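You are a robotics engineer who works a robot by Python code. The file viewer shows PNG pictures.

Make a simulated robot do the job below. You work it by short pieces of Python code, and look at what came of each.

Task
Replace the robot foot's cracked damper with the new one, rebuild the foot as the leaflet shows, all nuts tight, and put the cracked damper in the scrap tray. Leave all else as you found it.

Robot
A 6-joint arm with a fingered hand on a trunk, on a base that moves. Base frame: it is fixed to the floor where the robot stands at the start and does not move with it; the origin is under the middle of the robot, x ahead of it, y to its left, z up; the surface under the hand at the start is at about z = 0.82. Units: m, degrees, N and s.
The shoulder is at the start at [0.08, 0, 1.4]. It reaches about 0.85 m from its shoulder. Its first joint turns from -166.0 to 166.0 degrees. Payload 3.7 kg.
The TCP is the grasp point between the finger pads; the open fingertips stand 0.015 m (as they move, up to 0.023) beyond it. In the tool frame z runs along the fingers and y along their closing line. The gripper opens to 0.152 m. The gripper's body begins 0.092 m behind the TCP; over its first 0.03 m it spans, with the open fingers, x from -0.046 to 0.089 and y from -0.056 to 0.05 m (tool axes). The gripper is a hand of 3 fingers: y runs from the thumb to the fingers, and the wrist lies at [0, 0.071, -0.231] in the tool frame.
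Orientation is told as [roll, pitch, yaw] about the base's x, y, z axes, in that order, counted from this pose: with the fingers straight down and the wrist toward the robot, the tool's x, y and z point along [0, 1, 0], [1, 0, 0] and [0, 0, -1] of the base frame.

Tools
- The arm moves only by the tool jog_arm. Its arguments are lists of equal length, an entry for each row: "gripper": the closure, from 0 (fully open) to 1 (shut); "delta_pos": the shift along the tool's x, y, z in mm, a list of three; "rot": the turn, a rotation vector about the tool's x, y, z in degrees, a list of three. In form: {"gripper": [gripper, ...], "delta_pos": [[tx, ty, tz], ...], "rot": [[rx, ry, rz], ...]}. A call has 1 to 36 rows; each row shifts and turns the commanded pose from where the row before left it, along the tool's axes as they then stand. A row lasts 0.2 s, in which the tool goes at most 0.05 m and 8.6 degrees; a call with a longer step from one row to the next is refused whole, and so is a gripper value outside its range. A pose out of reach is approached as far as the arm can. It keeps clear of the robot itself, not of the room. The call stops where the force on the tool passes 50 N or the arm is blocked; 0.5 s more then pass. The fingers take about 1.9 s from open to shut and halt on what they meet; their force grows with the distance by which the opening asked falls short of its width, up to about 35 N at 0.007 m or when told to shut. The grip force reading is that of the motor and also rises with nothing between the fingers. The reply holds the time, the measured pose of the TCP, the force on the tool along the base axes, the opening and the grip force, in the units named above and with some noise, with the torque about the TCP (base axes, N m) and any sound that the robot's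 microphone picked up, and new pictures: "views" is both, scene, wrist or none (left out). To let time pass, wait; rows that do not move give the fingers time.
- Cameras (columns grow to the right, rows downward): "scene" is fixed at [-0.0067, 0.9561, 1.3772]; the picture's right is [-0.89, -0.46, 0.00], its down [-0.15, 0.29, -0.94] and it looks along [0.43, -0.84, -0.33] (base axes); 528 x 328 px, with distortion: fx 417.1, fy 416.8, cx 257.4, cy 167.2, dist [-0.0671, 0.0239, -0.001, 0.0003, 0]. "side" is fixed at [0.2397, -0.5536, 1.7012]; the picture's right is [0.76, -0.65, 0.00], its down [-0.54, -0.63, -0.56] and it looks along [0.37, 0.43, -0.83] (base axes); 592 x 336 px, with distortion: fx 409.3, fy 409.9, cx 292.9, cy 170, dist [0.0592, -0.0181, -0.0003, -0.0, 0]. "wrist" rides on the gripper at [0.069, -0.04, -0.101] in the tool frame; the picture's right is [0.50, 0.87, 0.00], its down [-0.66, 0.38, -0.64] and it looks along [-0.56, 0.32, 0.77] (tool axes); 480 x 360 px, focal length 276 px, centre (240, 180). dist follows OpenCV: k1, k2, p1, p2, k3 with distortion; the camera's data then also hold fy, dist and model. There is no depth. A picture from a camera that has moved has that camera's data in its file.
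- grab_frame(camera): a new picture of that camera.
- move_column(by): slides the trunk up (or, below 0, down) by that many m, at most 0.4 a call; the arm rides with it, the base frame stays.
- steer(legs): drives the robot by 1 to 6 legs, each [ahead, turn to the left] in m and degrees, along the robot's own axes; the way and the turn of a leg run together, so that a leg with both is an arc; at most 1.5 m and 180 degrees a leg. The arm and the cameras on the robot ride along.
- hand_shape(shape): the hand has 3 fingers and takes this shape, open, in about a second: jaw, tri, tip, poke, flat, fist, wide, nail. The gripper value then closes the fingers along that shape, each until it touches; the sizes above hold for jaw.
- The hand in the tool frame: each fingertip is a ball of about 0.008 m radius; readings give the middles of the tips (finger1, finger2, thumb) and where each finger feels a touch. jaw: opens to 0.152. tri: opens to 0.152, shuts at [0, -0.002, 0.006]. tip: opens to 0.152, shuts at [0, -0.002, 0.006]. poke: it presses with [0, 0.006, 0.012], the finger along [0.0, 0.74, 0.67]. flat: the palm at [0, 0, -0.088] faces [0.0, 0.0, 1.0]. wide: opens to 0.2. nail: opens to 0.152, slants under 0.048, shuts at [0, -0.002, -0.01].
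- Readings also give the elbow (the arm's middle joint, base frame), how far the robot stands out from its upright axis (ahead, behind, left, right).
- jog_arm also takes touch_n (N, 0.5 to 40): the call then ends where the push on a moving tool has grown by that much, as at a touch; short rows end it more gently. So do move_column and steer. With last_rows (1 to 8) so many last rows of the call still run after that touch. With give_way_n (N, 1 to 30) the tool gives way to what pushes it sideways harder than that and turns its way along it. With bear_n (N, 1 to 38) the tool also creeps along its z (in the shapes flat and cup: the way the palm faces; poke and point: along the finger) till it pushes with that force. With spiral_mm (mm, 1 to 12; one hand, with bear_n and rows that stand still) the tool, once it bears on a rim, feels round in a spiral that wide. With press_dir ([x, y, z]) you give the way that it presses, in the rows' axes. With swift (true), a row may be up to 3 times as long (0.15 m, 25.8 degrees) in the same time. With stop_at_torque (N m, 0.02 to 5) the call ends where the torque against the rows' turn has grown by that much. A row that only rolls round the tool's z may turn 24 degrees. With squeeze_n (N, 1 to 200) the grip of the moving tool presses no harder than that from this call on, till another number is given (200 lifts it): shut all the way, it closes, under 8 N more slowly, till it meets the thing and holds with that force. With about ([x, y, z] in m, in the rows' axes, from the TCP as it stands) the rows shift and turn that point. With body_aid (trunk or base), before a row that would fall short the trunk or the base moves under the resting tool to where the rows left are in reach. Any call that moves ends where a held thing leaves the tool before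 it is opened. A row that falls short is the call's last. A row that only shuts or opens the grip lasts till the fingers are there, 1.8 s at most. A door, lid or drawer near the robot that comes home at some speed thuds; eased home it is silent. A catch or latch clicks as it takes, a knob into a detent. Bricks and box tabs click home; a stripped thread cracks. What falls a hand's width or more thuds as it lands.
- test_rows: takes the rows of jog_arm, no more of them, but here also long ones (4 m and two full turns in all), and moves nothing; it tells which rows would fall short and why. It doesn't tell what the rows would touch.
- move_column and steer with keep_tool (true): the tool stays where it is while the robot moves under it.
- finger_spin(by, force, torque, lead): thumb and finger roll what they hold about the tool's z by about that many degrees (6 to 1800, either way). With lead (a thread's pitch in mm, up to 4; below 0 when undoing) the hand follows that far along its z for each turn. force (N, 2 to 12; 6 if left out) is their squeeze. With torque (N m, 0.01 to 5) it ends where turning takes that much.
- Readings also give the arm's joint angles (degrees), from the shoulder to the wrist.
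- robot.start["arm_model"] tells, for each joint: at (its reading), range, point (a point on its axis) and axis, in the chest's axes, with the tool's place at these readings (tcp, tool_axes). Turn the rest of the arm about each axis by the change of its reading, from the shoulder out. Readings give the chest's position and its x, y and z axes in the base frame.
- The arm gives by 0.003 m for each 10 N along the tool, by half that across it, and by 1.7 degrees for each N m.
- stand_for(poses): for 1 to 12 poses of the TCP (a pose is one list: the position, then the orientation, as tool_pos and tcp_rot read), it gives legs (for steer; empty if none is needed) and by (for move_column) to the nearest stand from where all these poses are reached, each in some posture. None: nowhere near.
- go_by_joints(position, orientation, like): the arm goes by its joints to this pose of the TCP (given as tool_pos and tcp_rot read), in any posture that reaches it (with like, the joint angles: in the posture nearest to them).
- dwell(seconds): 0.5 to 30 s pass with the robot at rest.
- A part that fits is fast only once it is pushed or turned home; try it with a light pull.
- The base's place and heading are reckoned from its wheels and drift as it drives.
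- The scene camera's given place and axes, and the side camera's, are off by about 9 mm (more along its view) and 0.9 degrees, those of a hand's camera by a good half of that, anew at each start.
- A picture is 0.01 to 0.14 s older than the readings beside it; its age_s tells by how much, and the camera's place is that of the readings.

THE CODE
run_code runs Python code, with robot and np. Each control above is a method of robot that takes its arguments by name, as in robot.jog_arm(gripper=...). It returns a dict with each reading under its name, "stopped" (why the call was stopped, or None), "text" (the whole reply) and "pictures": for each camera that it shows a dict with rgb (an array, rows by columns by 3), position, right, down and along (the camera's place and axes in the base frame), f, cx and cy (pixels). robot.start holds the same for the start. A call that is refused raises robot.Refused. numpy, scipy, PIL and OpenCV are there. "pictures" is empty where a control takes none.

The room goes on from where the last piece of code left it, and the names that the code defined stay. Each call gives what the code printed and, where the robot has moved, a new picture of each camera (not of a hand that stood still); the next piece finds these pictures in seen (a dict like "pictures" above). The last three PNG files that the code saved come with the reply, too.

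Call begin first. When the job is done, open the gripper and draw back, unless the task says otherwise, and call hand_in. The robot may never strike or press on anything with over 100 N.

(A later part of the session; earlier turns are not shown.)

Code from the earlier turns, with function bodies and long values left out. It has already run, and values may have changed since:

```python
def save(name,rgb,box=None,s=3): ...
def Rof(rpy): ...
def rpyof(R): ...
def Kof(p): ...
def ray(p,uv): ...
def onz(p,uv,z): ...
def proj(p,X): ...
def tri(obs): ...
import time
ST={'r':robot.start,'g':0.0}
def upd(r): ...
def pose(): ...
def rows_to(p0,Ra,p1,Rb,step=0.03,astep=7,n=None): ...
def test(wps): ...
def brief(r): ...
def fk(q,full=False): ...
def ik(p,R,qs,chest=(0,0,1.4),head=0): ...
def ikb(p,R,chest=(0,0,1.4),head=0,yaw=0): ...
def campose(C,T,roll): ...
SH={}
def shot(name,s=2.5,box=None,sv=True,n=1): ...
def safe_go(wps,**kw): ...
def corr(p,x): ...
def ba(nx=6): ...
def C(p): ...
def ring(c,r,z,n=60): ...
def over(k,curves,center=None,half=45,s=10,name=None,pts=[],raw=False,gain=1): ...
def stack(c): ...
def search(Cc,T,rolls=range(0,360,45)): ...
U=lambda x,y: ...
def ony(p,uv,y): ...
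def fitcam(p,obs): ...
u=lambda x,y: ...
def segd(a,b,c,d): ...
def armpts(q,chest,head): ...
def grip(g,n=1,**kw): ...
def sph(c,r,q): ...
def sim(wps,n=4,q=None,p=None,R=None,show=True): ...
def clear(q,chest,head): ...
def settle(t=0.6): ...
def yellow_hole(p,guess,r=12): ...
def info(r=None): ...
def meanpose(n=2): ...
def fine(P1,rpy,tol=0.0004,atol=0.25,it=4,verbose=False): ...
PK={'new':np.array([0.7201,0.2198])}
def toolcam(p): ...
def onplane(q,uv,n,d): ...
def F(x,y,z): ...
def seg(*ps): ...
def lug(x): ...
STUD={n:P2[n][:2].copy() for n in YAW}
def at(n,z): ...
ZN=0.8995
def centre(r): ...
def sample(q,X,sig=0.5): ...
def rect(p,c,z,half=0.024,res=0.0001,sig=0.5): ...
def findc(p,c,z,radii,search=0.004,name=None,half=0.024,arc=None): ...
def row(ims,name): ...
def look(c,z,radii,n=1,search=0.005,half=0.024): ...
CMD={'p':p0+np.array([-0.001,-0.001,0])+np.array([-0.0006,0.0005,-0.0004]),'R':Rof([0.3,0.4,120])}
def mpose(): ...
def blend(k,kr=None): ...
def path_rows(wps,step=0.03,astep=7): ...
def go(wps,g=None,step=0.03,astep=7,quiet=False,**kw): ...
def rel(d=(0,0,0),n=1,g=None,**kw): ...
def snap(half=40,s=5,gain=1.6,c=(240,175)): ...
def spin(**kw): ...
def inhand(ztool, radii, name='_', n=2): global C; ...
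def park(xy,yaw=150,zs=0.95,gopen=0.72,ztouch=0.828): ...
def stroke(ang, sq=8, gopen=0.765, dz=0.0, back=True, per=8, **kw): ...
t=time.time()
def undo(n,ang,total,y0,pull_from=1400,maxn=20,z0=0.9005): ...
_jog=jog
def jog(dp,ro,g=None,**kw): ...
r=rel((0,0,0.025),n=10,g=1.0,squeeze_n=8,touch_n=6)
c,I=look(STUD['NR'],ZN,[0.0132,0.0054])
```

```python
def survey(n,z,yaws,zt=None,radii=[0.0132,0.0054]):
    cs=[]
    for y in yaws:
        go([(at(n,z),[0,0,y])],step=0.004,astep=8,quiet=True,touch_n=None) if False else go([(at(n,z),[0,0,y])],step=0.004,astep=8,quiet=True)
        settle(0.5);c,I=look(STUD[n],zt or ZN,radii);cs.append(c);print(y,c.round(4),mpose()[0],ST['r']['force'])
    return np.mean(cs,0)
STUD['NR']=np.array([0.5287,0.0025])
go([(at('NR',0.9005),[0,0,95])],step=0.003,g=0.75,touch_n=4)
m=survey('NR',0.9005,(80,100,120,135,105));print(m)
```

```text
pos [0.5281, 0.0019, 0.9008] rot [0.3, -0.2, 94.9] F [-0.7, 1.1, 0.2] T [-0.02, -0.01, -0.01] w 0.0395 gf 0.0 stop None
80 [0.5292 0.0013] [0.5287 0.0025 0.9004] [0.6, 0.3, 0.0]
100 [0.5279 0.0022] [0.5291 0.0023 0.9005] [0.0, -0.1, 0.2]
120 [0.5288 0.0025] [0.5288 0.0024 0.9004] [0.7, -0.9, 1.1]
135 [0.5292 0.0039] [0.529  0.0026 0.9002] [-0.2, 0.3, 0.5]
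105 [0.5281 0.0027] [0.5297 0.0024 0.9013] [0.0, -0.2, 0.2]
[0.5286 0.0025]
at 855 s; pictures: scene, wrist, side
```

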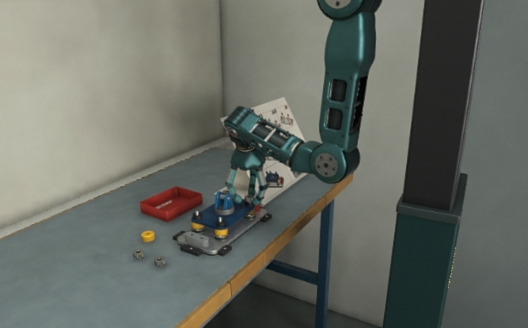

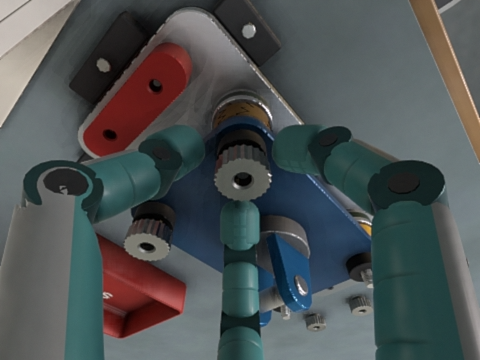

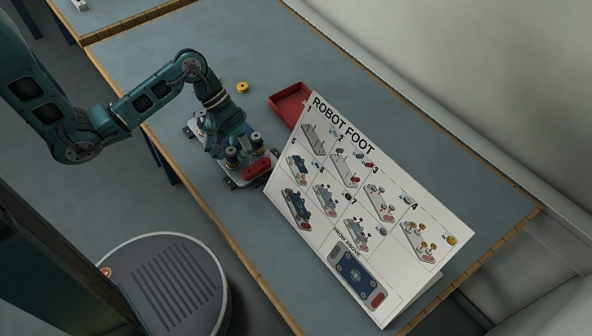

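```python
STUD['NR']=np.array([0.5286,0.0025])
go([(at('NR',0.9003),[0,0,80])],step=0.003,quiet=True)
r=grip(1.0,1,squeeze_n=20);r=grip(1.0,4);info();ims=[snap(s=4)]
Z=[0,0,0]
for i in range(12):
    a=1.5 if i<8 else 4
    r=jog([Z]*4,[[0,0,-a]]+[Z]*3);print(r['tcp_rot'][2],r['ft_torque'],r.get('mean force'),r['grasp_force'],{k:r[k] for k in r if 'torque' in k and k!='ft_torque'})
    if i%2: ims.append(snap(s=4))
row(ims[:4],'a.png');row(ims[4:],'b.png')
```

```text
pos [0.5282, 0.0019, 0.8995] rot [0.0, 0.3, 79.9] F [-1.3, -4.3, -0.8] T [-0.04, 0.01, -0.08] w 0.0215 gf 20.3 stop None
  tips [[0.0166, 0.0102, 0.0049], [-0.0161, 0.01, 0.0047], [-0.0009, -0.0167, 0.0066]] touch [[0.0133, 0.0063, 0.0045], [-0.0105, 0.0071, 0.0055], [-0.0011, -0.0123, 0.0062]] {}
80.9 [-0.1, 0.04, -0.16] [-1.29, -2.76, -0.16] 19.8 {}
82.7 [-0.05, 0.04, -0.21] [-1.18, -3.31, -0.2] 20.3 {}
83.9 [-0.07, 0.02, -0.24] [-1.32, -3.13, -0.07] 20.1 {}
85.4 [-0.07, 0.05, -0.26] [-1.33, -2.96, 0.0] 19.8 {}
87.0 [-0.08, 0.06, -0.23] [-1.22, -3.03, -0.08] 20.0 {}
88.5 [-0.04, -0.04, -0.26] [0.25, -2.43, -0.07] 19.7 {}
90.0 [-0.08, 0.0, -0.22] [-0.62, -3.39, 0.11] 19.5 {}
91.6 [-0.1, 0.01, -0.2] [-0.56, -3.46, 0.12] 19.3 {}
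95.3 [-0.08, 0.03, -0.21] [-1.15, -2.72, 0.16] 20.2 {}
99.6 [-0.05, 0.01, -0.17] [-1.63, -2.28, -0.12] 19.9 {}
103.3 [-0.05, 0.01, -0.19] [-1.92, -2.49, -0.03] 20.0 {}
107.5 [-0.04, -0.02, -0.16] [-1.72, -2.96, 0.02] 20.2 {}
at 875 s; pictures: scene, wrist, side, a.png, b.png
```

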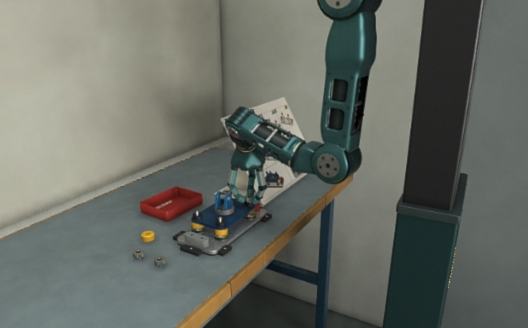

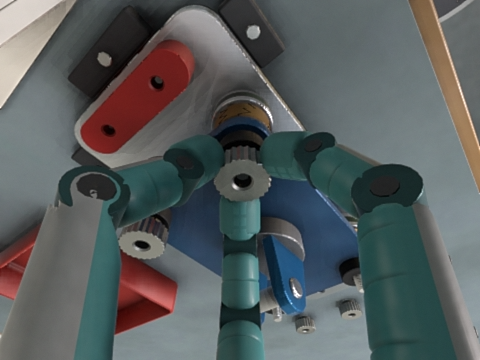

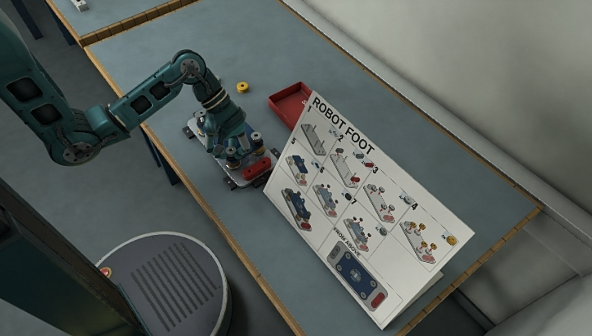

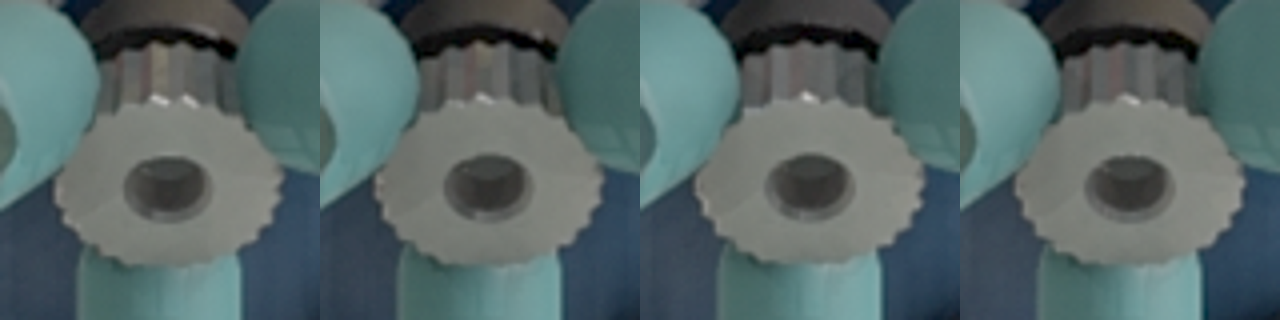

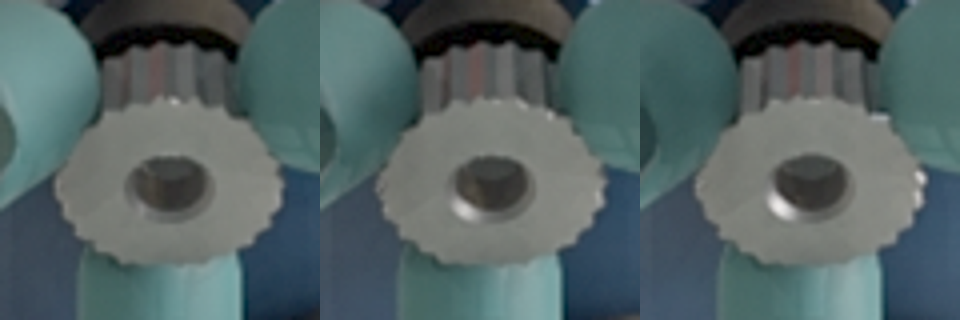

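```python
for i in range(4):
    r=jog([Z]*3,[[0,0,-7]]+[Z]*2);print(r['tcp_rot'][2],r['ft_torque'],r.get('mean force'))
grip(0.765,2);STUD['NR']=np.array([0.5283,0.0018])
go([(at('NR',0.9005),[0,0,80])],astep=10,quiet=True)
print(undo('NR',55,55,80,pull_from=1480,maxn=32))
shot('_',sv=False);save('a.png',SH['_']['rgb'],(160,100,320,240),5)
```

```text
114.7 [-0.07, -0.02, -0.17] [0.3, -1.74, -0.17]
121.6 [-0.04, -0.02, -0.15] [0.41, -1.59, -0.03]
128.7 [-0.01, -0.02, -0.12] [-0.42, -0.32, 0.08]
135.8 [-0.06, 0.0, -0.08] [-0.43, 0.32, 0.18]
110 [0.5285, 0.0021, 0.9008] [-0.8, 0.4, 0.2] -0.05 0.0217 None
165 [0.5288, 0.0022, 0.9012] [0.2, 0.9, 0.4] -0.05 0.0227 None
220 [0.529, 0.0034, 0.901] [1.9, 1.1, -0.1] -0.02 0.0236 None
275 [0.5291, 0.0021, 0.8999] [1.9, 2.2, 0.1] -0.05 0.0234 None
330 [0.5292, 0.0021, 0.8999] [1.8, 2.4, 0.8] -0.02 0.0219 None
385 [0.5302, 0.0034, 0.8991] [2.1, 1.1, -0.4] 0.01 0.0225 None
440 [0.5291, 0.0027, 0.9009] [1.6, 1.5, -0.4] 0.0 0.0218 None
495 [0.5291, 0.0018, 0.9004] [1.1, 1.4, 0.6] -0.03 0.022 None
550 [0.5282, 0.0028, 0.9008] [1.1, 1.2, 0.1] -0.06 0.0223 None
605 [0.5289, 0.0034, 0.9014] [1.9, 0.9, -0.4] -0.03 0.021 None
660 [0.5283, 0.0028, 0.9028] [1.1, 0.2, -0.3] 0.01 0.0193 None
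715 [0.5287, 0.0031, 0.9023] [1.1, 3.1, 0.9] -0.01 0.0221 None
770 [0.5299, 0.0016, 0.9025] [0.8, 0.8, 0.0] -0.03 0.022 None
825 [0.5289, 0.0025, 0.9023] [-0.4, 0.5, 0.7] -0.04 0.0224 None
880 [0.5287, 0.003, 0.9016] [1.8, 0.8, -0.5] -0.01 0.0219 None
935 [0.5297, 0.004, 0.904] [2.5, 1.0, -0.3] -0.04 0.0191 None
990 [0.5285, 0.0032, 0.902] [1.2, 2.7, 0.1] -0.03 0.0229 None
1045 [0.5282, 0.0021, 0.9023] [1.6, 1.5, 0.1] 0.0 0.0257 None
1100 [0.5295, 0.0022, 0.9024] [-0.4, 0.5, 1.2] -0.04 0.0223 None
1155 [0.5291, 0.0029, 0.9025] [1.0, 2.5, 0.0] -0.04 0.0233 None
1210 [0.5297, 0.0023, 0.904] [1.1, 3.4, 0.3] -0.04 0.0228 None
1265 [0.5283, 0.0016, 0.9039] [1.7, 1.5, -0.7] 0.01 0.0223 None
1320 [0.5287, 0.0018, 0.9039] [0.3, -0.6, 0.2] 0.03 0.0229 None
1375 [0.528, 0.0019, 0.9021] [0.9, 2.7, 0.4] -0.05 0.0228 None
1430 [0.5279, 0.0021, 0.905] [0.1, -0.2, 0.2] -0.01 0.0226 None
1485 [0.5281, 0.0025, 0.9047] [-0.5, 2.5, 0.8] -0.04 0.0241 None
pos [0.5279, 0.0024, 0.9048] rot [0.0, 0.0, 135.0] F [1.0, 2.1, 0.4] T [0.03, 0.0, -0.02] w 0.0241 gf 7.6 stop stopped in row 5: the force on the tool changed by as much as was asked; the commanded pose now lies on the row's line, as far along as the tool got
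1540 [0.5289, 0.0014, 0.9036] [1.8, 1.1, -0.1] -0.03 0.023 None
pos [0.5286, 0.0016, 0.9091] rot [0.2, 0.0, 135.2] F [-0.1, 0.3, -0.2] T [0.0, 0.0, -0.01] w 0.0231 gf 5.6 stop None
(1540, True)
at 1048 s; pictures: scene, wrist, side, a.png
```

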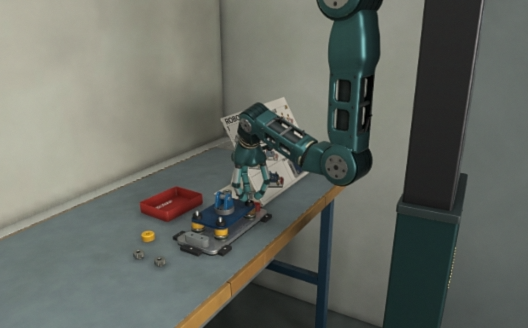

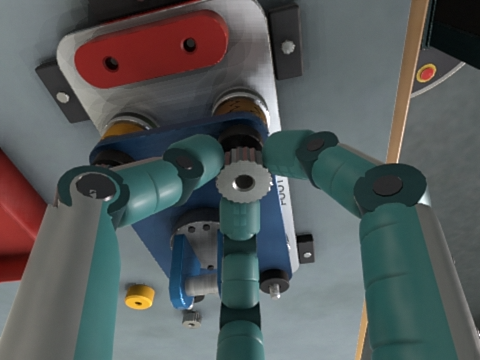

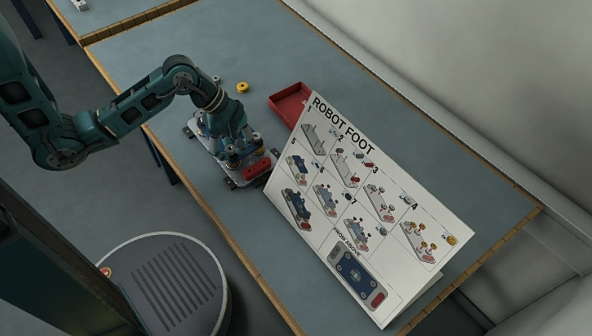

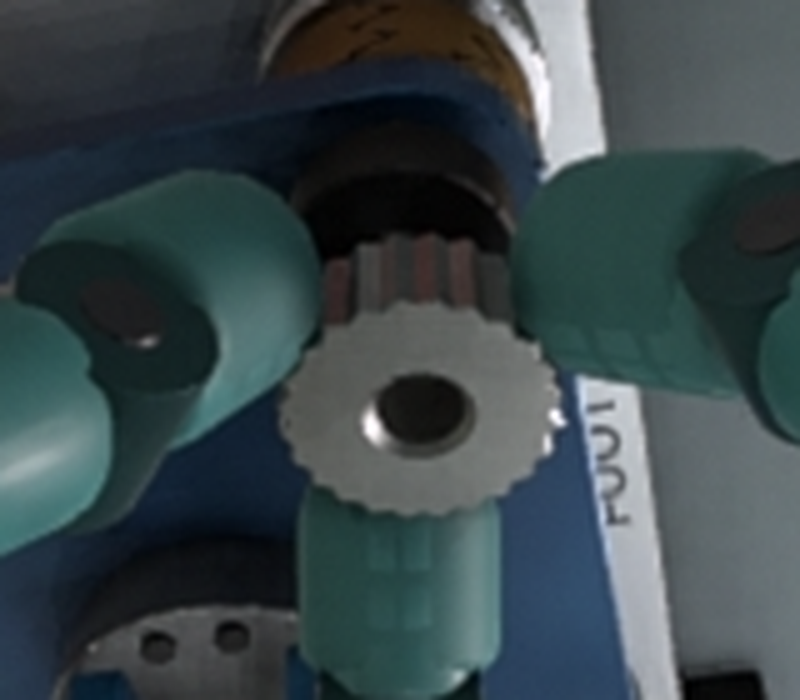

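```python
STUD['NR']=np.array([0.5288,0.0022])
r=rel((0,0,0.025),n=10,g=1.0,squeeze_n=8,touch_n=6);info()
safe_go([(at('NR',0.97),[0,0,135])],quiet=True)
PK['nNR']=park([0.47,0.30],zs=0.97);print(PK['nNR'])
c,I=findc('_',PK['nNR'],0.8345,[0.0132,0.0054]);print(c);I.save('b.png')
STUD['FR']=np.array([0.6055,-0.002])
for y in (65,75,120): print(y,ik(at('FR',0.905),Rof([0,0,y]),[0,20,0,80,-30,-70,-120],ST['r']['chest position'],-0.5))
safe_go([([0.47,0.30,0.97],[0,0,150]),([0.56,0.12,0.97],[0,0,120]),(at('FR',0.97),[0,0,105]),(at('FR',0.915),[0,0,100])],step=0.02,g=0.74);settle()
c,I=look(STUD['FR'],ZN,[0.0132,0.0054]);print(c,mpose()[0]);I.save('c.png')
```

```text
pos [0.5272, 0.0017, 0.9352] rot [0.1, 0.0, 135.2] F [0.2, -0.5, -0.2] T [0.05, 0.02, 0.03] w 0.0224 gf 5.7 stop None
  tips [[0.0174, 0.0106, 0.0054], [-0.0177, 0.0098, 0.0059], [0.0, -0.0183, 0.0056]] touch [[0.0136, 0.0066, 0.0056], [-0.0108, 0.0071, 0.0064], [-0.0009, -0.0115, 0.0057]] {}
pos [0.4695, 0.2997, 0.8354] rot [0.2, 0.1, 149.9] F [0.4, 1.3, -0.7] T [0.01, 0.01, 0.02] w 0.0235 gf 6.3 stop stopped in row 9: the force on the tool changed by as much as was asked; the commanded pose now lies on the row's line, as far along as the tool got
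touch [[0.0129, 0.0068, 0.0051], [-0.011, 0.0066, 0.0063], [-0.0008, -0.0107, 0.0059]]
[0.4695 0.2997 0.8354]
[0.467  0.3012]
65 (array([   5.,   17.,    0.,   86.,  -41., -112.,  -84.]), 0.0)
75 (array([   5.,   15.,    0.,   89.,  -42., -107.,  -92.]), 0.0)
120 (array([   7.,    6.,    0.,  101.,  -31.,  -82., -130.]), 0.0)
pos [0.6053, -0.0014, 0.9151] rot [0.0, -0.4, 100.1] F [-0.7, -0.7, -0.2] T [0.0, 0.0, 0.04] w 0.0387 gf 0.0 stop None
[ 0.6037 -0.0014] [ 0.6052 -0.0012  0.9154]
at 1067 s; pictures: scene, wrist, side, b.png, c.png
```

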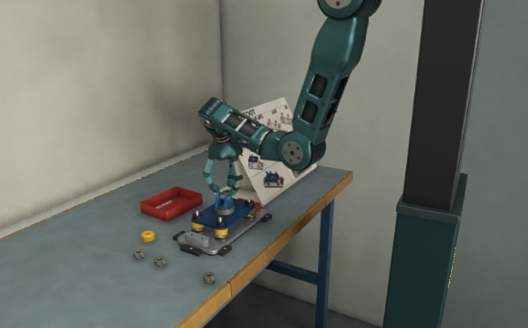

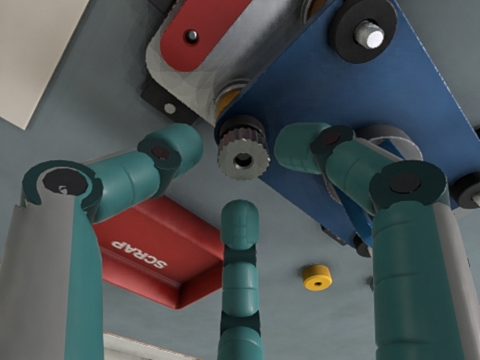

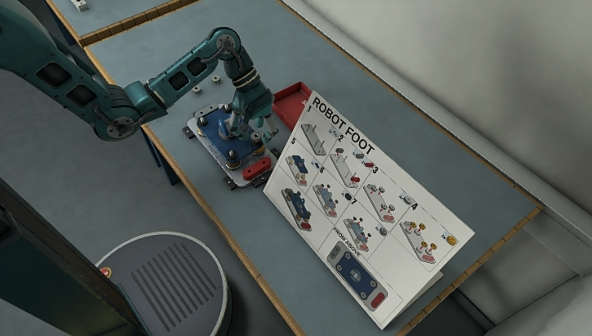

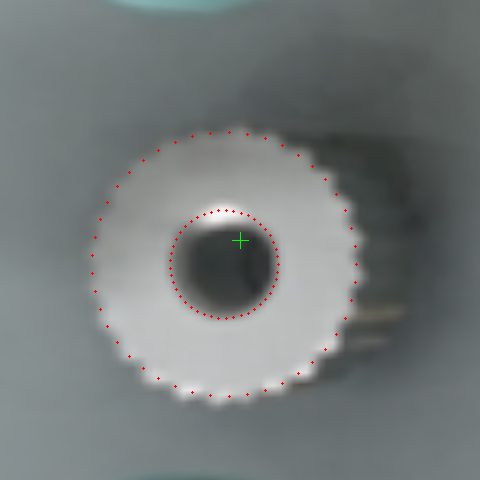

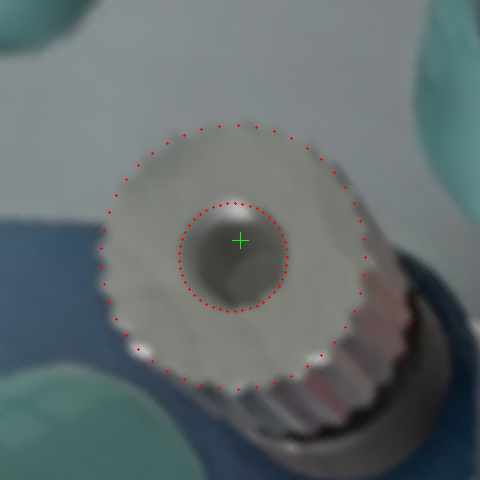

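```python
STUD['FR']=np.array([0.605,-0.0017])
go([(at('FR',0.9005),[0,0,100])],step=0.003,g=0.75,touch_n=4)
m=survey('FR',0.9005,(118,85,105,70));print(m)
STUD['FR']=(m*3+STUD['FR'])/4
go([(at('FR',0.9003),[0,0,70])],step=0.003,quiet=True)
r=stroke(50,sq=20,per=5);brief(r)
r=stroke(50,sq=14,per=6);brief(r)
print(undo('FR',50,100,70,pull_from=1500,maxn=34))
shot('_',sv=False);save('a.png',SH['_']['rgb'],(160,100,320,240),5)
```

```text
pos [0.6047, -0.003, 0.8997] rot [-0.1, 0.0, 100.3] F [0.4, 0.2, 0.8] T [-0.03, 0.03, 0.0] w 0.0374 gf 0.1 stop None
118 [ 0.6057 -0.0001] [ 0.6046 -0.0021  0.9005] [0.2, 0.1, -0.9]
85 [ 0.6046 -0.0029] [ 0.606  -0.0013  0.9005] [0.6, -0.2, -0.3]
105 [ 0.6038 -0.002 ] [ 0.6056 -0.0016  0.9001] [0.5, -0.6, 0.4]
70 [ 0.6044 -0.001 ] [ 0.6053 -0.0022  0.9003] [0.6, -0.9, -0.4]
[ 0.6046 -0.0015]
pos [0.6049, -0.0007, 0.8993] rot [0.2, -0.4, 119.5] F [-0.4, 2.1, -1.3] T [-0.01, 0.0, -0.15] w 0.0201 gf 19.7 stop None
pos [0.6049, -0.0008, 0.9011] rot [0.0, -0.2, 120.0] F [3.4, 0.3, 0.9] T [0.01, -0.03, -0.06] w 0.0212 gf 14.2 stop None
150 [0.605, -0.0013, 0.901] [1.4, 1.1, 1.1] -0.03 0.0207 None
200 [0.6054, 0.0006, 0.8999] [0.5, 0.0, -0.2] 0.0 0.0234 None
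250 [0.6052, -0.0004, 0.8995] [0.8, 0.1, 0.7] -0.02 0.0223 None
300 [0.6037, 0.0001, 0.9007] [-2.2, 2.2, -0.1] -0.07 0.0213 None
350 [0.6046, -0.0009, 0.899] [-1.5, 0.5, -0.2] 0.01 0.0221 None
400 [0.6041, -0.0003, 0.9] [0.7, 1.4, -0.4] -0.01 0.0233 None
450 [0.6038, -0.0, 0.9001] [-0.8, 1.0, 0.0] -0.02 0.0246 None
500 [0.605, 0.0001, 0.9017] [-1.4, 3.6, -0.6] -0.07 0.0233 None
550 [0.6057, -0.0004, 0.9016] [-0.1, -0.5, 0.6] 0.01 0.0189 None
600 [0.6049, -0.001, 0.902] [1.8, 3.6, 0.6] -0.04 0.0231 None
650 [0.6043, -0.0006, 0.9012] [1.5, 0.5, -0.7] -0.03 0.0227 None
700 [0.6046, -0.0008, 0.9031] [-0.5, 1.6, 0.3] -0.05 0.0236 None
750 [0.6051, -0.0013, 0.9019] [-0.4, 0.5, 0.4] -0.01 0.0227 None
800 [0.6051, -0.0015, 0.9018] [1.5, -0.3, -0.1] -0.03 0.024 None
850 [0.6051, -0.0017, 0.9019] [1.6, -1.0, 0.2] -0.03 0.0223 None
900 [0.6048, -0.0014, 0.901] [0.1, 0.0, 0.9] 0.0 0.0209 None
950 [0.6033, -0.0011, 0.9019] [1.1, 1.5, -0.8] 0.01 0.0223 None
1000 [0.6052, -0.0022, 0.9014] [1.9, 1.9, -0.2] -0.04 0.0234 None
1050 [0.6044, -0.0015, 0.9028] [-0.3, 1.0, 0.6] 0.01 0.0224 None
1100 [0.6049, -0.001, 0.9032] [0.6, 0.9, -0.1] -0.06 0.0227 None
1150 [0.6048, -0.0009, 0.9008] [-1.0, 3.0, 0.4] -0.02 0.024 None
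1200 [0.6053, -0.0007, 0.9029] [-0.6, 0.9, 0.8] -0.01 0.0197 None
1250 [0.6052, -0.0003, 0.9027] [-1.9, 3.4, 0.3] -0.02 0.0238 None
1300 [0.6046, -0.0023, 0.9027] [-0.7, 0.4, 0.3] -0.01 0.0228 None
1350 [0.6046, -0.002, 0.9045] [0.6, 3.1, 1.2] -0.03 0.0229 None
1400 [0.6044, -0.002, 0.9046] [-1.1, 0.9, 0.4] 0.0 0.0236 None
1450 [0.6049, -0.0016, 0.9031] [0.7, 3.7, 0.2] -0.06 0.0241 None
1500 [0.604, -0.0017, 0.9039] [2.4, 1.0, -0.7] 0.0 0.0197 None
pos [0.6043, -0.0019, 0.9072] rot [0.0, -0.1, 119.7] F [0.6, -0.4, 0.7] T [0.01, 0.01, 0.01] w 0.0195 gf 5.7 stop None
(1500, True)
at 1248 s; pictures: scene, wrist, side, a.png
```

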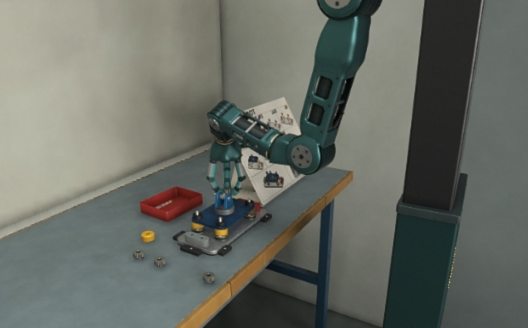

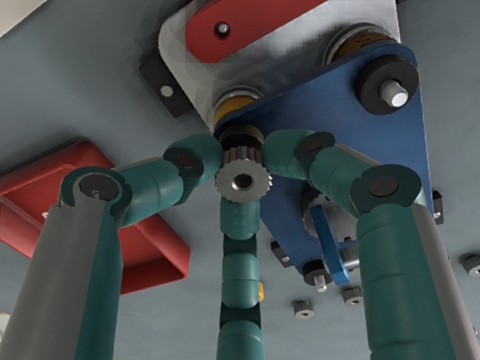

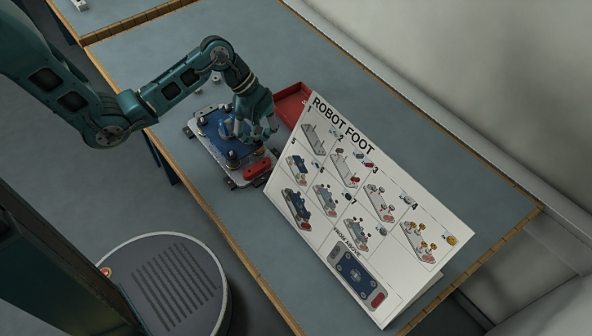

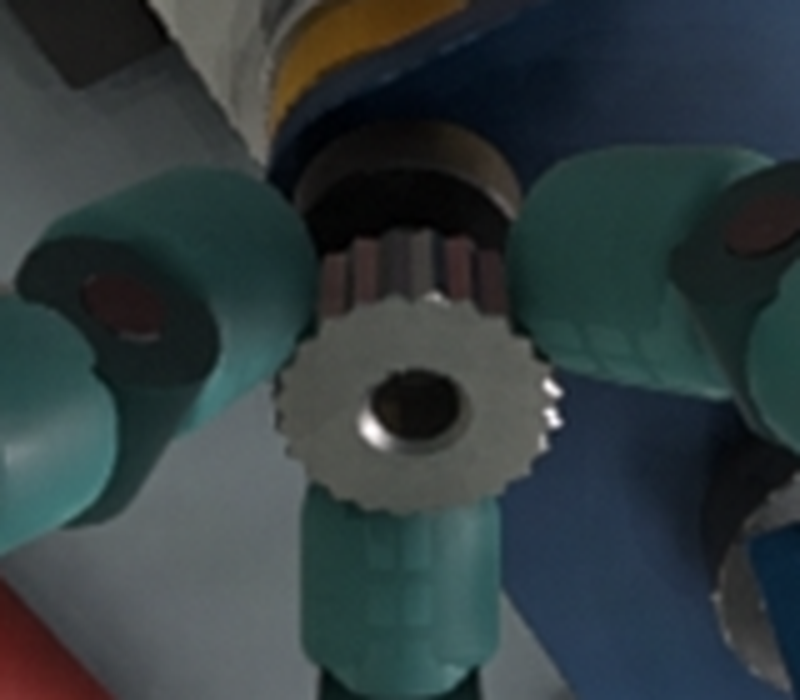

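```python
STUD['FR']=np.array([0.6048,-0.0008])
r=rel((0,0,0.025),n=10,g=1.0,squeeze_n=8,touch_n=6);info()
safe_go([(at('FR',0.97),[0,0,120])],quiet=True)
PK['nFR']=park([0.54,0.30],zs=0.97);print(PK['nFR'])
c,I=findc('_',PK['nFR'],0.8345,[0.0132,0.0054]);print(c)
safe_go([([0.54,0.30,0.95],[0,0,150]),(at('FL',0.95),[0,0,120]),(at('FL',0.905),[0,0,120])],step=0.02,g=0.74);settle()
c,I=look(STUD['FL'],0.8845,[0.013]);print(c,mpose()[0]);I.save('c.png')
r=go([(at('FL',0.884),[0,0,120])],step=0.0015,touch_n=2.5);info()
shot('w0',sv=False,n=2);over('w0',[],(240,175),55,8,'a.png',gain=2);
```

```text
pos [0.6048, -0.0013, 0.9338] rot [0.0, 0.0, 119.8] F [-0.4, 0.3, -0.6] T [0.02, 0.01, 0.01] w 0.0193 gf 5.5 stop None
  tips [[0.0183, 0.0098, 0.0075], [-0.0155, 0.0093, 0.0057], [-0.0005, -0.0182, 0.0067]] touch [[0.0126, 0.0067, 0.0069], [-0.0118, 0.0068, 0.0057], [-0.0021, -0.0117, 0.0068]] {}
pos [0.5405, 0.2996, 0.8367] rot [0.1, -0.1, 149.9] F [0.1, -0.3, 0.7] T [-0.02, -0.04, 0.02] w 0.0193 gf 6.6 stop stopped in row 9: the force on the tool changed by as much as was asked; the commanded pose now lies on the row's line, as far along as the tool got
touch [[0.0137, 0.0073, 0.0049], [-0.0106, 0.0074, 0.0062], [-0.0007, -0.0129, 0.0078]]
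[0.5405 0.2996 0.8367]
[0.538  0.3014]
pos [0.612, 0.1371, 0.9042] rot [-0.2, -0.1, 120.1] F [0.0, 0.1, -0.7] T [-0.02, 0.01, -0.01] w 0.0389 gf 0.0 stop None
[0.6117 0.1383] [0.6123 0.1377 0.905 ]
pos [0.6132, 0.1393, 0.8895] rot [-0.2, -0.1, 120.1] F [-0.6, -0.2, 0.8] T [-0.01, 0.0, 0.0] w 0.0391 gf 0.1 stop stopped in row 12: the force on the tool changed by as much as was asked; the commanded pose now lies on the row's line, as far along as the tool got
pos [0.6132, 0.1393, 0.8895] rot [-0.2, -0.1, 120.1] F [-0.6, -0.2, 0.8] T [-0.01, 0.0, 0.0] w 0.0391 gf 0.1 stop stopped in row 12: the force on the tool changed by as much as was asked; the commanded pose now lies on the row's line, as far along as the tool got
  tips [[0.024, 0.0143, 0.0058], [-0.0244, 0.0135, 0.0058], [0.0007, -0.0278, 0.0063]] touch [[0.025, 0.0125, 0.0152], None, None] {}
at 1269 s; pictures: scene, wrist, side, c.png, a.png
```

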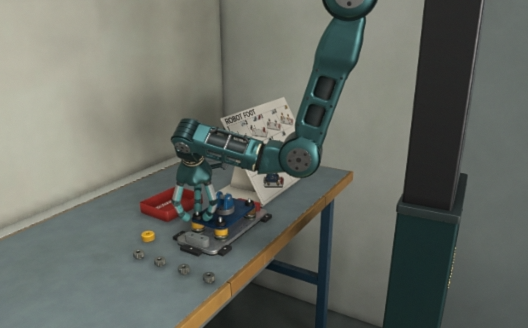

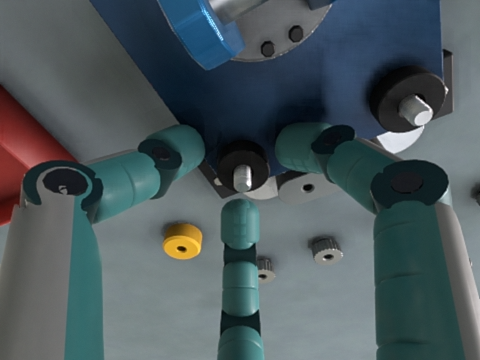

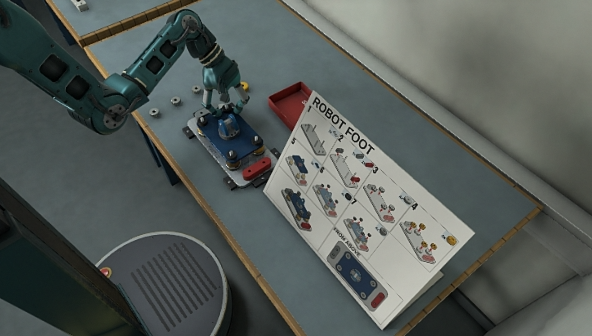

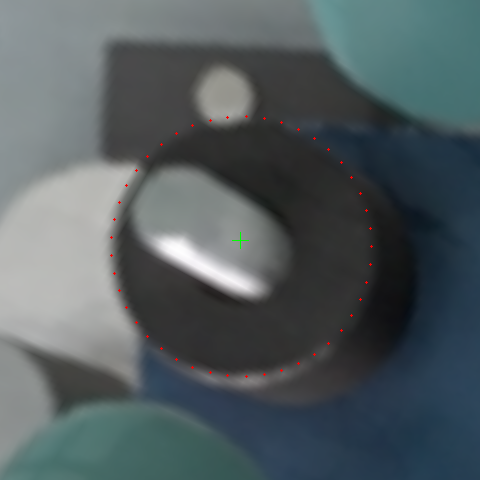

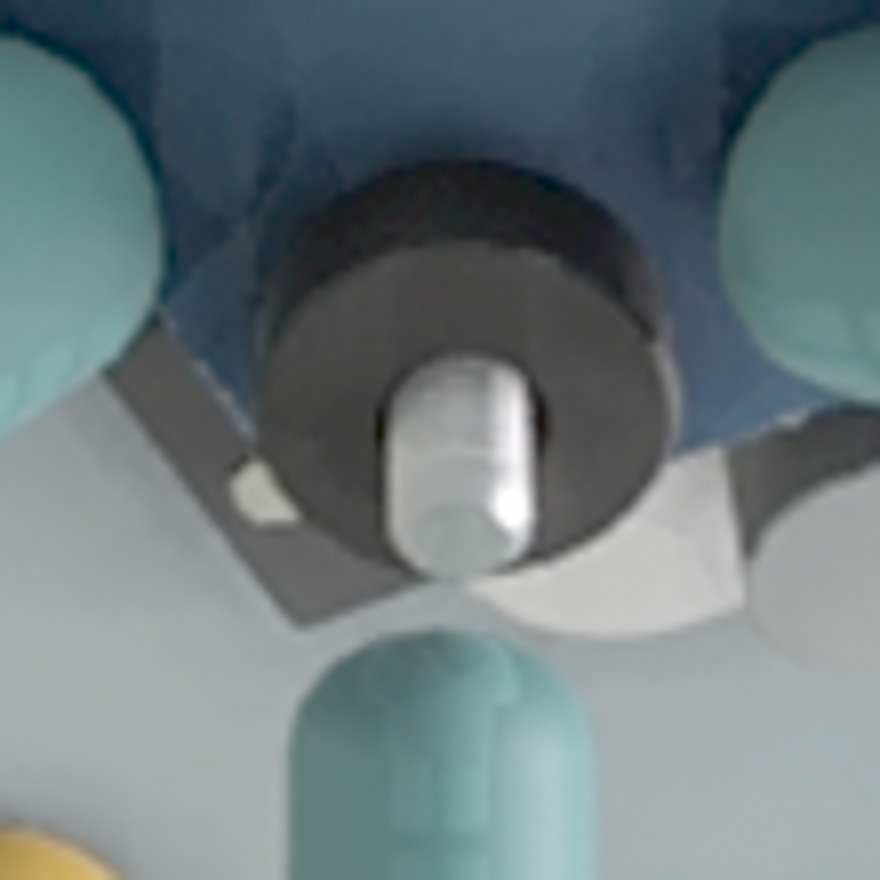

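```python
r=grip(1.0,1,squeeze_n=6);r=grip(1.0,3);info();ims=[snap()]
r=rel((0,0,0.008),n=5,touch_n=5);info();ims.append(snap())
r=rel((0,0,0.022),n=8,touch_n=5);info();ims.append(snap())
row(ims,'a.png')
```

```text
pos [0.6133, 0.1394, 0.8894] rot [-0.2, -0.1, 120.1] F [-1.0, 0.2, 0.6] T [-0.01, 0.01, 0.02] w 0.022 gf 5.9 stop None
  tips [[0.0184, 0.0098, 0.0064], [-0.0141, 0.0084, 0.0063], [-0.0006, -0.0184, 0.0057]] touch [[0.0133, 0.0082, 0.0064], [-0.01, 0.0067, 0.0061], [0.0011, -0.0119, 0.007]] {}
pos [0.6134, 0.1389, 0.8975] rot [-0.3, 0.0, 120.2] F [-0.2, 0.4, -0.8] T [0.01, -0.04, 0.02] w 0.022 gf 5.9 stop None
  tips [[0.0184, 0.0098, 0.0064], [-0.0141, 0.0084, 0.0063], [-0.0006, -0.0184, 0.0057]] touch [[0.0123, 0.0078, 0.0058], [-0.0101, 0.0061, 0.0061], [0.0007, -0.0121, 0.0065]] {}
pos [0.6133, 0.139, 0.9183] rot [-0.3, 0.0, 120.2] F [-0.1, 0.0, -0.3] T [0.02, -0.01, -0.04] w 0.022 gf 6.3 stop None
  tips [[0.0184, 0.0098, 0.0064], [-0.0141, 0.0084, 0.0063], [-0.0006, -0.0184, 0.0057]] touch [[0.012, 0.0081, 0.006], [-0.0102, 0.0065, 0.0059], [0.0008, -0.0121, 0.0056]] {}
at 1274 s; pictures: scene, wrist, side, a.png
```

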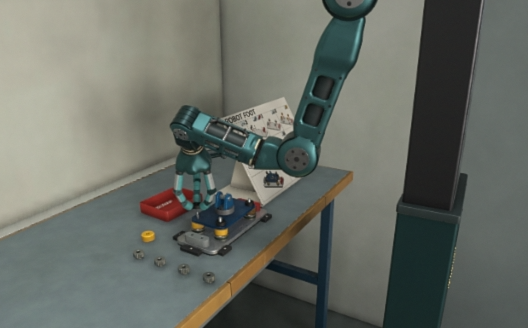

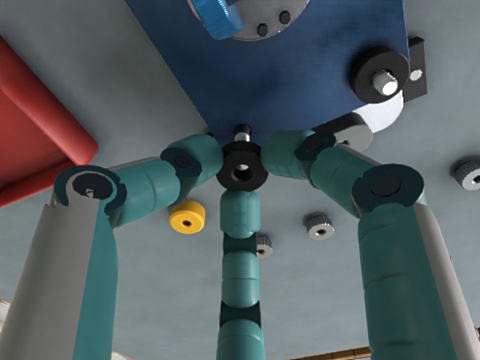

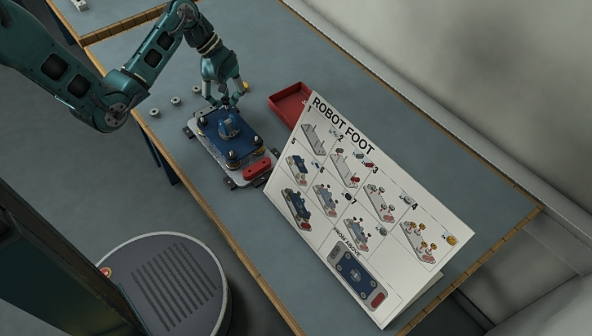

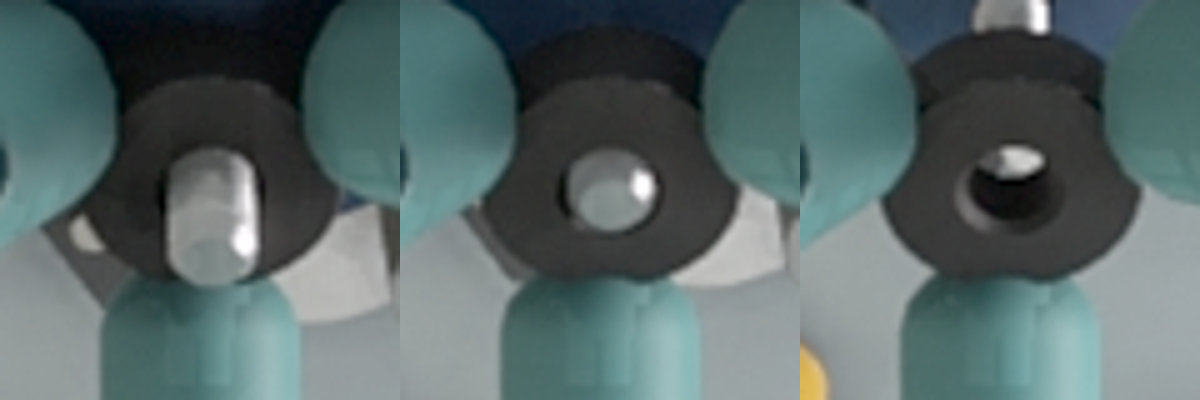

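```python
PK['wFL']=park([0.68,0.37],zs=0.96);ims=[findc('_',PK['wFL'],0.830,[0.013,0.0052])];print(ims[-1][0])
def take_washer(n,yaw):
    p=CMD['p']
    safe_go([([p[0],p[1],0.97],None),([0.56,0.2,0.97],[0,0,max(yaw,125)]),(at(n,0.97),[0,0,yaw]),(at(n,0.90),[0,0,yaw])],step=0.025,g=0.745,quiet=True)
    r=go([(at(n,0.884),[0,0,yaw])],step=0.0015,touch_n=2.5,quiet=True);print(r.get('touch'))
    assert r['stopped'] and r['tool_pos'][2]<0.8925
    r=grip(1.0,1,squeeze_n=6);r=grip(1.0,3);info();c,_=centre(r);print('stud by tips',(mpose()[0]+mpose()[1]@np.r_[c,0])[:2])
    r=rel((0,0,0.03),n=14,touch_n=5);info()
    assert not r['stopped'] and r['width']>0.018
    return snap()
sn=[]
for n,yaw,xy in (('NL',150,[0.61,0.37]),('FR',110,[0.54,0.37]),('NR',95,[0.47,0.37])):
    sn.append(take_washer(n,yaw))
    safe_go([(at(n,0.97),None),([0.56,0.2,0.97],[0,0,max(yaw,130)])],quiet=True)
    PK['w'+n]=park(xy,zs=0.96);ims.append(findc('_',PK['w'+n],0.830,[0.013,0.0052]));print(ims[-1][0])
row(sn,'a.png');row([i[1].resize((320,320)) for i in ims],'b.png')
```

```text
pos [0.6791, 0.371, 0.835] rot [0.0, -0.2, 149.9] F [0.1, 0.4, 0.3] T [-0.02, -0.03, 0.02] w 0.023 gf 6.1 stop stopped in row 9: the force on the tool changed by as much as was asked; the commanded pose now lies on the row's line, as far along as the tool got
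touch [[0.0123, 0.0076, 0.0059], [-0.0101, 0.0059, 0.0051], [0.0005, -0.013, 0.0064]]
[0.6815 0.367 ]
pos [0.5361, 0.141, 0.8883] rot [0.1, 0.3, 149.8] F [0.6, -0.2, 0.9] T [0.0, -0.04, 0.01] w 0.0388 gf 0.0 stop stopped in row 10: the force on the tool changed by as much as was asked; the commanded pose now lies on the row's line, as far along as the tool got
[None, None, [-0.0009, -0.0293, 0.0151]]
pos [0.5365, 0.1417, 0.8887] rot [0.1, 0.4, 149.9] F [0.4, 2.5, -0.4] T [0.03, 0.03, -0.03] w 0.0243 gf 6.0 stop None
  tips [[0.0185, 0.0096, 0.0049], [-0.0158, 0.0084, 0.006], [-0.0006, -0.0173, 0.0058]] touch [[0.0109, 0.0086, 0.0047], [-0.0104, 0.0065, 0.006], [0.001, -0.0107, 0.0053]] {}
stud by tips [0.5345 0.141 ]
pos [0.5374, 0.1417, 0.919] rot [0.0, 0.4, 149.8] F [0.8, -0.2, 0.7] T [-0.03, -0.01, -0.02] w 0.0226 gf 4.3 stop None
  tips [[0.0174, 0.0117, 0.0051], [-0.0152, 0.0087, 0.0072], [-0.0001, -0.0173, 0.0059]] touch [[0.0121, 0.0083, 0.0067], [-0.0099, 0.006, 0.0067], [0.0008, -0.0116, 0.0058]] {}
pos [0.609, 0.3713, 0.8356] rot [-0.1, -0.1, 149.9] F [-0.7, 0.4, 2.5] T [0.03, 0.01, -0.02] w 0.0235 gf 5.6 stop stopped in row 10: the force on the tool changed by as much as was asked; the commanded pose now lies on the row's line, as far along as the tool got
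touch [[0.0115, 0.0084, 0.0044], [-0.0116, 0.0065, 0.009], [0.0005, -0.0119, 0.006]]
[0.6089 0.3687]
pos [0.6052, -0.0022, 0.8891] rot [0.1, 0.0, 110.0] F [-0.5, -0.7, 0.6] T [0.03, 0.01, 0.02] w 0.0394 gf 0.1 stop stopped in row 10: the force on the tool changed by as much as was asked; the commanded pose now lies on the row's line, as far along as the tool got
[[0.0228, 0.0144, 0.0156], None, None]
pos [0.6051, -0.0023, 0.8889] rot [0.1, 0.0, 110.0] F [-0.9, -0.3, 0.3] T [0.01, -0.01, -0.02] w 0.0225 gf 5.7 stop None
  tips [[0.0175, 0.01, 0.0052], [-0.017, 0.0094, 0.0049], [-0.0007, -0.018, 0.0059]] touch [[0.0127, 0.0057, 0.0064], [-0.0111, 0.0068, 0.0066], [0.0003, -0.0112, 0.0052]] {}
stud by tips [ 0.6043 -0.0013]
pos [0.6039, -0.0016, 0.9198] rot [0.1, 0.0, 110.0] F [-0.4, -0.3, -0.5] T [0.0, 0.04, 0.01] w 0.0225 gf 6.2 stop None
  tips [[0.0175, 0.01, 0.0052], [-0.017, 0.0094, 0.0049], [-0.0001, -0.0165, 0.0069]] touch [[0.0119, 0.0062, 0.0067], [-0.0107, 0.0072, 0.0058], [-0.0004, -0.0109, 0.0063]] {}
pos [0.541, 0.3695, 0.8362] rot [0.0, -0.1, 150.0] F [0.8, 0.1, -0.4] T [-0.02, 0.01, -0.01] w 0.0226 gf 6.1 stop stopped in row 10: the force on the tool changed by as much as was asked; the commanded pose now lies on the row's line, as far along as the tool got
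touch [[0.0119, 0.0059, 0.0051], [-0.0111, 0.007, 0.0057], [0.0002, -0.0116, 0.0067]]
[0.54   0.3705]
pos [0.5291, 0.0018, 0.89] rot [-0.3, -0.1, 95.1] F [0.1, 0.6, 0.2] T [0.01, 0.0, -0.01] w 0.0387 gf 0.0 stop stopped in row 10: the force on the tool changed by as much as was asked; the commanded pose now lies on the row's line, as far along as the tool got
[None, [-0.0232, 0.0131, 0.0155], None]
pos [0.5287, 0.0016, 0.8898] rot [-0.2, -0.1, 95.1] F [-2.1, 0.1, -0.6] T [-0.02, 0.06, 0.06] w 0.0214 gf 4.4 stop None
  tips [[0.0177, 0.0101, 0.0057], [-0.0157, 0.0089, 0.0061], [0.0001, -0.0181, 0.006]] touch [[0.0134, 0.0109, 0.0106], [-0.0113, 0.0064, 0.0063], [0.0007, -0.0115, 0.0055]] {}
stud by tips [0.5273 0.0022]
pos [0.5289, 0.0011, 0.9182] rot [-0.3, -0.1, 95.1] F [-0.2, 0.0, 0.6] T [-0.02, -0.01, 0.02] w 0.0211 gf 5.7 stop None
  tips [[0.0172, 0.0101, 0.0061], [-0.0159, 0.0089, 0.0051], [0.0008, -0.0171, 0.0056]] touch [[0.012, 0.0067, 0.0056], [-0.0111, 0.0061, 0.0049], [0.0011, -0.0107, 0.0064]] {}
pos [0.4696, 0.371, 0.8359] rot [0.0, 0.0, 150.1] F [0.8, 0.6, 0.2] T [0.0, 0.0, -0.02] w 0.0216 gf 6.6 stop stopped in row 9: the force on the tool changed by as much as was asked; the commanded pose now lies on the row's line, as far along as the tool got
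touch [[0.0125, 0.0074, 0.0076], [-0.0108, 0.0058, 0.005], [-0.0003, -0.012, 0.006]]
[0.4686 0.3695]
at 1356 s; pictures: scene, wrist, side, a.png, b.png
```

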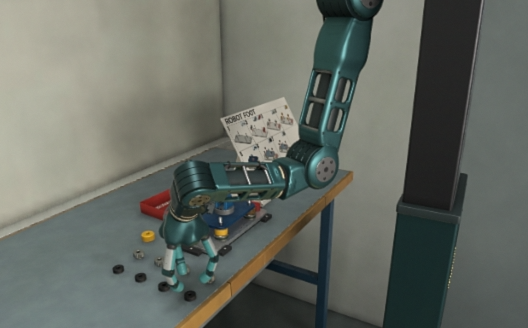

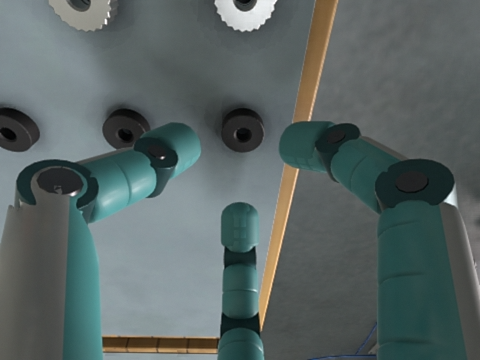

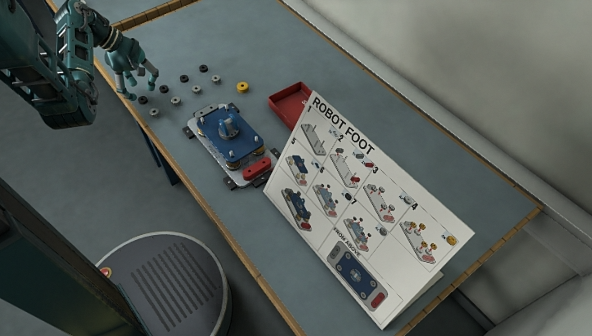

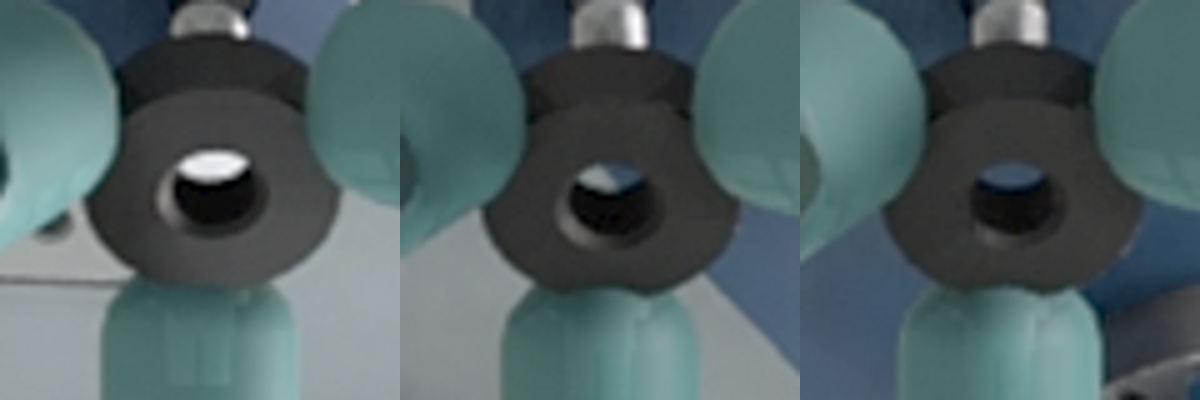

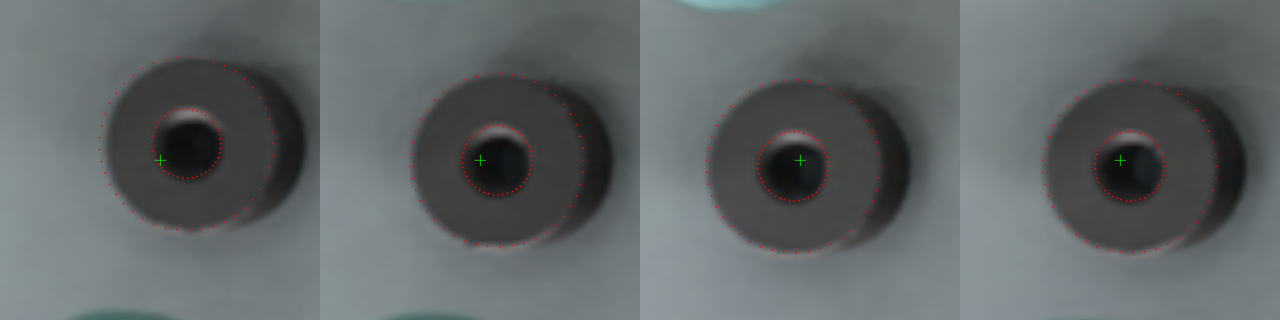

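```python
FC=np.mean([STUD[n] for n in STUD],0);print(FC,STUD)
for p in ([0.55,0.50,0.843],[0.53,0.50,0.843],[0.55,0.5,0.97],[*FC,0.89],[*FC,0.97]):
    print(p,[ik(p,Rof([0,0,y]),[-30,20,0,80,-30,-70,-120],ST['r']['chest position'],-0.5) for y in (140,150)])
safe_go([([0.47,0.37,0.97],None),([*FC,0.97],[0,0,145])],g=0.5,quiet=True)
safe_go([([*FC,0.93],[0,0,145])],step=0.01);settle()
c,I=look(FC,0.8885,[0.028],n=2,half=0.045);print(c);I.save('a.png');save('b.png',SH['_']['rgb'],None,2.5)
```

```text
[0.5705 0.0705] {'FL': array([0.6124, 0.1385]), 'FR': array([ 0.6048, -0.0008]), 'NL': array([0.536 , 0.1422]), 'NR': array([0.5288, 0.0022])}
[0.55, 0.5, 0.843] [(array([-60.,  49.,   0.,  14., -41., -73., -64.]), 8.5), (array([-61.,  49.,   0.,  14., -43., -69., -71.]), 2.0)]
[0.53, 0.5, 0.843] [(array([-62.,  49.,   0.,  14., -40., -76., -63.]), 3.3), (array([-63.,  42.,   0.,  28., -41., -76., -75.]), 0.0)]
[0.55, 0.5, 0.97] [(array([ -61.,   40.,    0.,   60.,  -41., -104.,  -89.]), 0.0), (array([ -61.,   38.,    0.,   65.,  -41., -100.,  -98.]), 0.0)]
[np.float64(0.5705), np.float64(0.070525), 0.89] [(array([  -3.,   -3.,    0.,  109.,  -27.,  -76., -138.]), 0.0), (array([  -1.,   -5.,    0.,  111.,  -20.,  -71., -149.]), 0.0)]
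[np.float64(0.5705), np.float64(0.070525), 0.97] [(array([  -3.,    1.,    0.,  123.,  -26.,  -92., -146.]), 0.0), (array([  -1.,   -0.,    0.,  124.,  -19.,  -88., -155.]), 0.0)]
pos [0.5695, 0.07, 0.9295] rot [0.3, 0.1, 145.1] F [-0.1, -0.2, 0.0] T [-0.02, 0.0, -0.03] w 0.0751 gf 0.0 stop None
[0.5705 0.0698]
at 1361 s; pictures: scene, wrist, side, a.png, b.png
```

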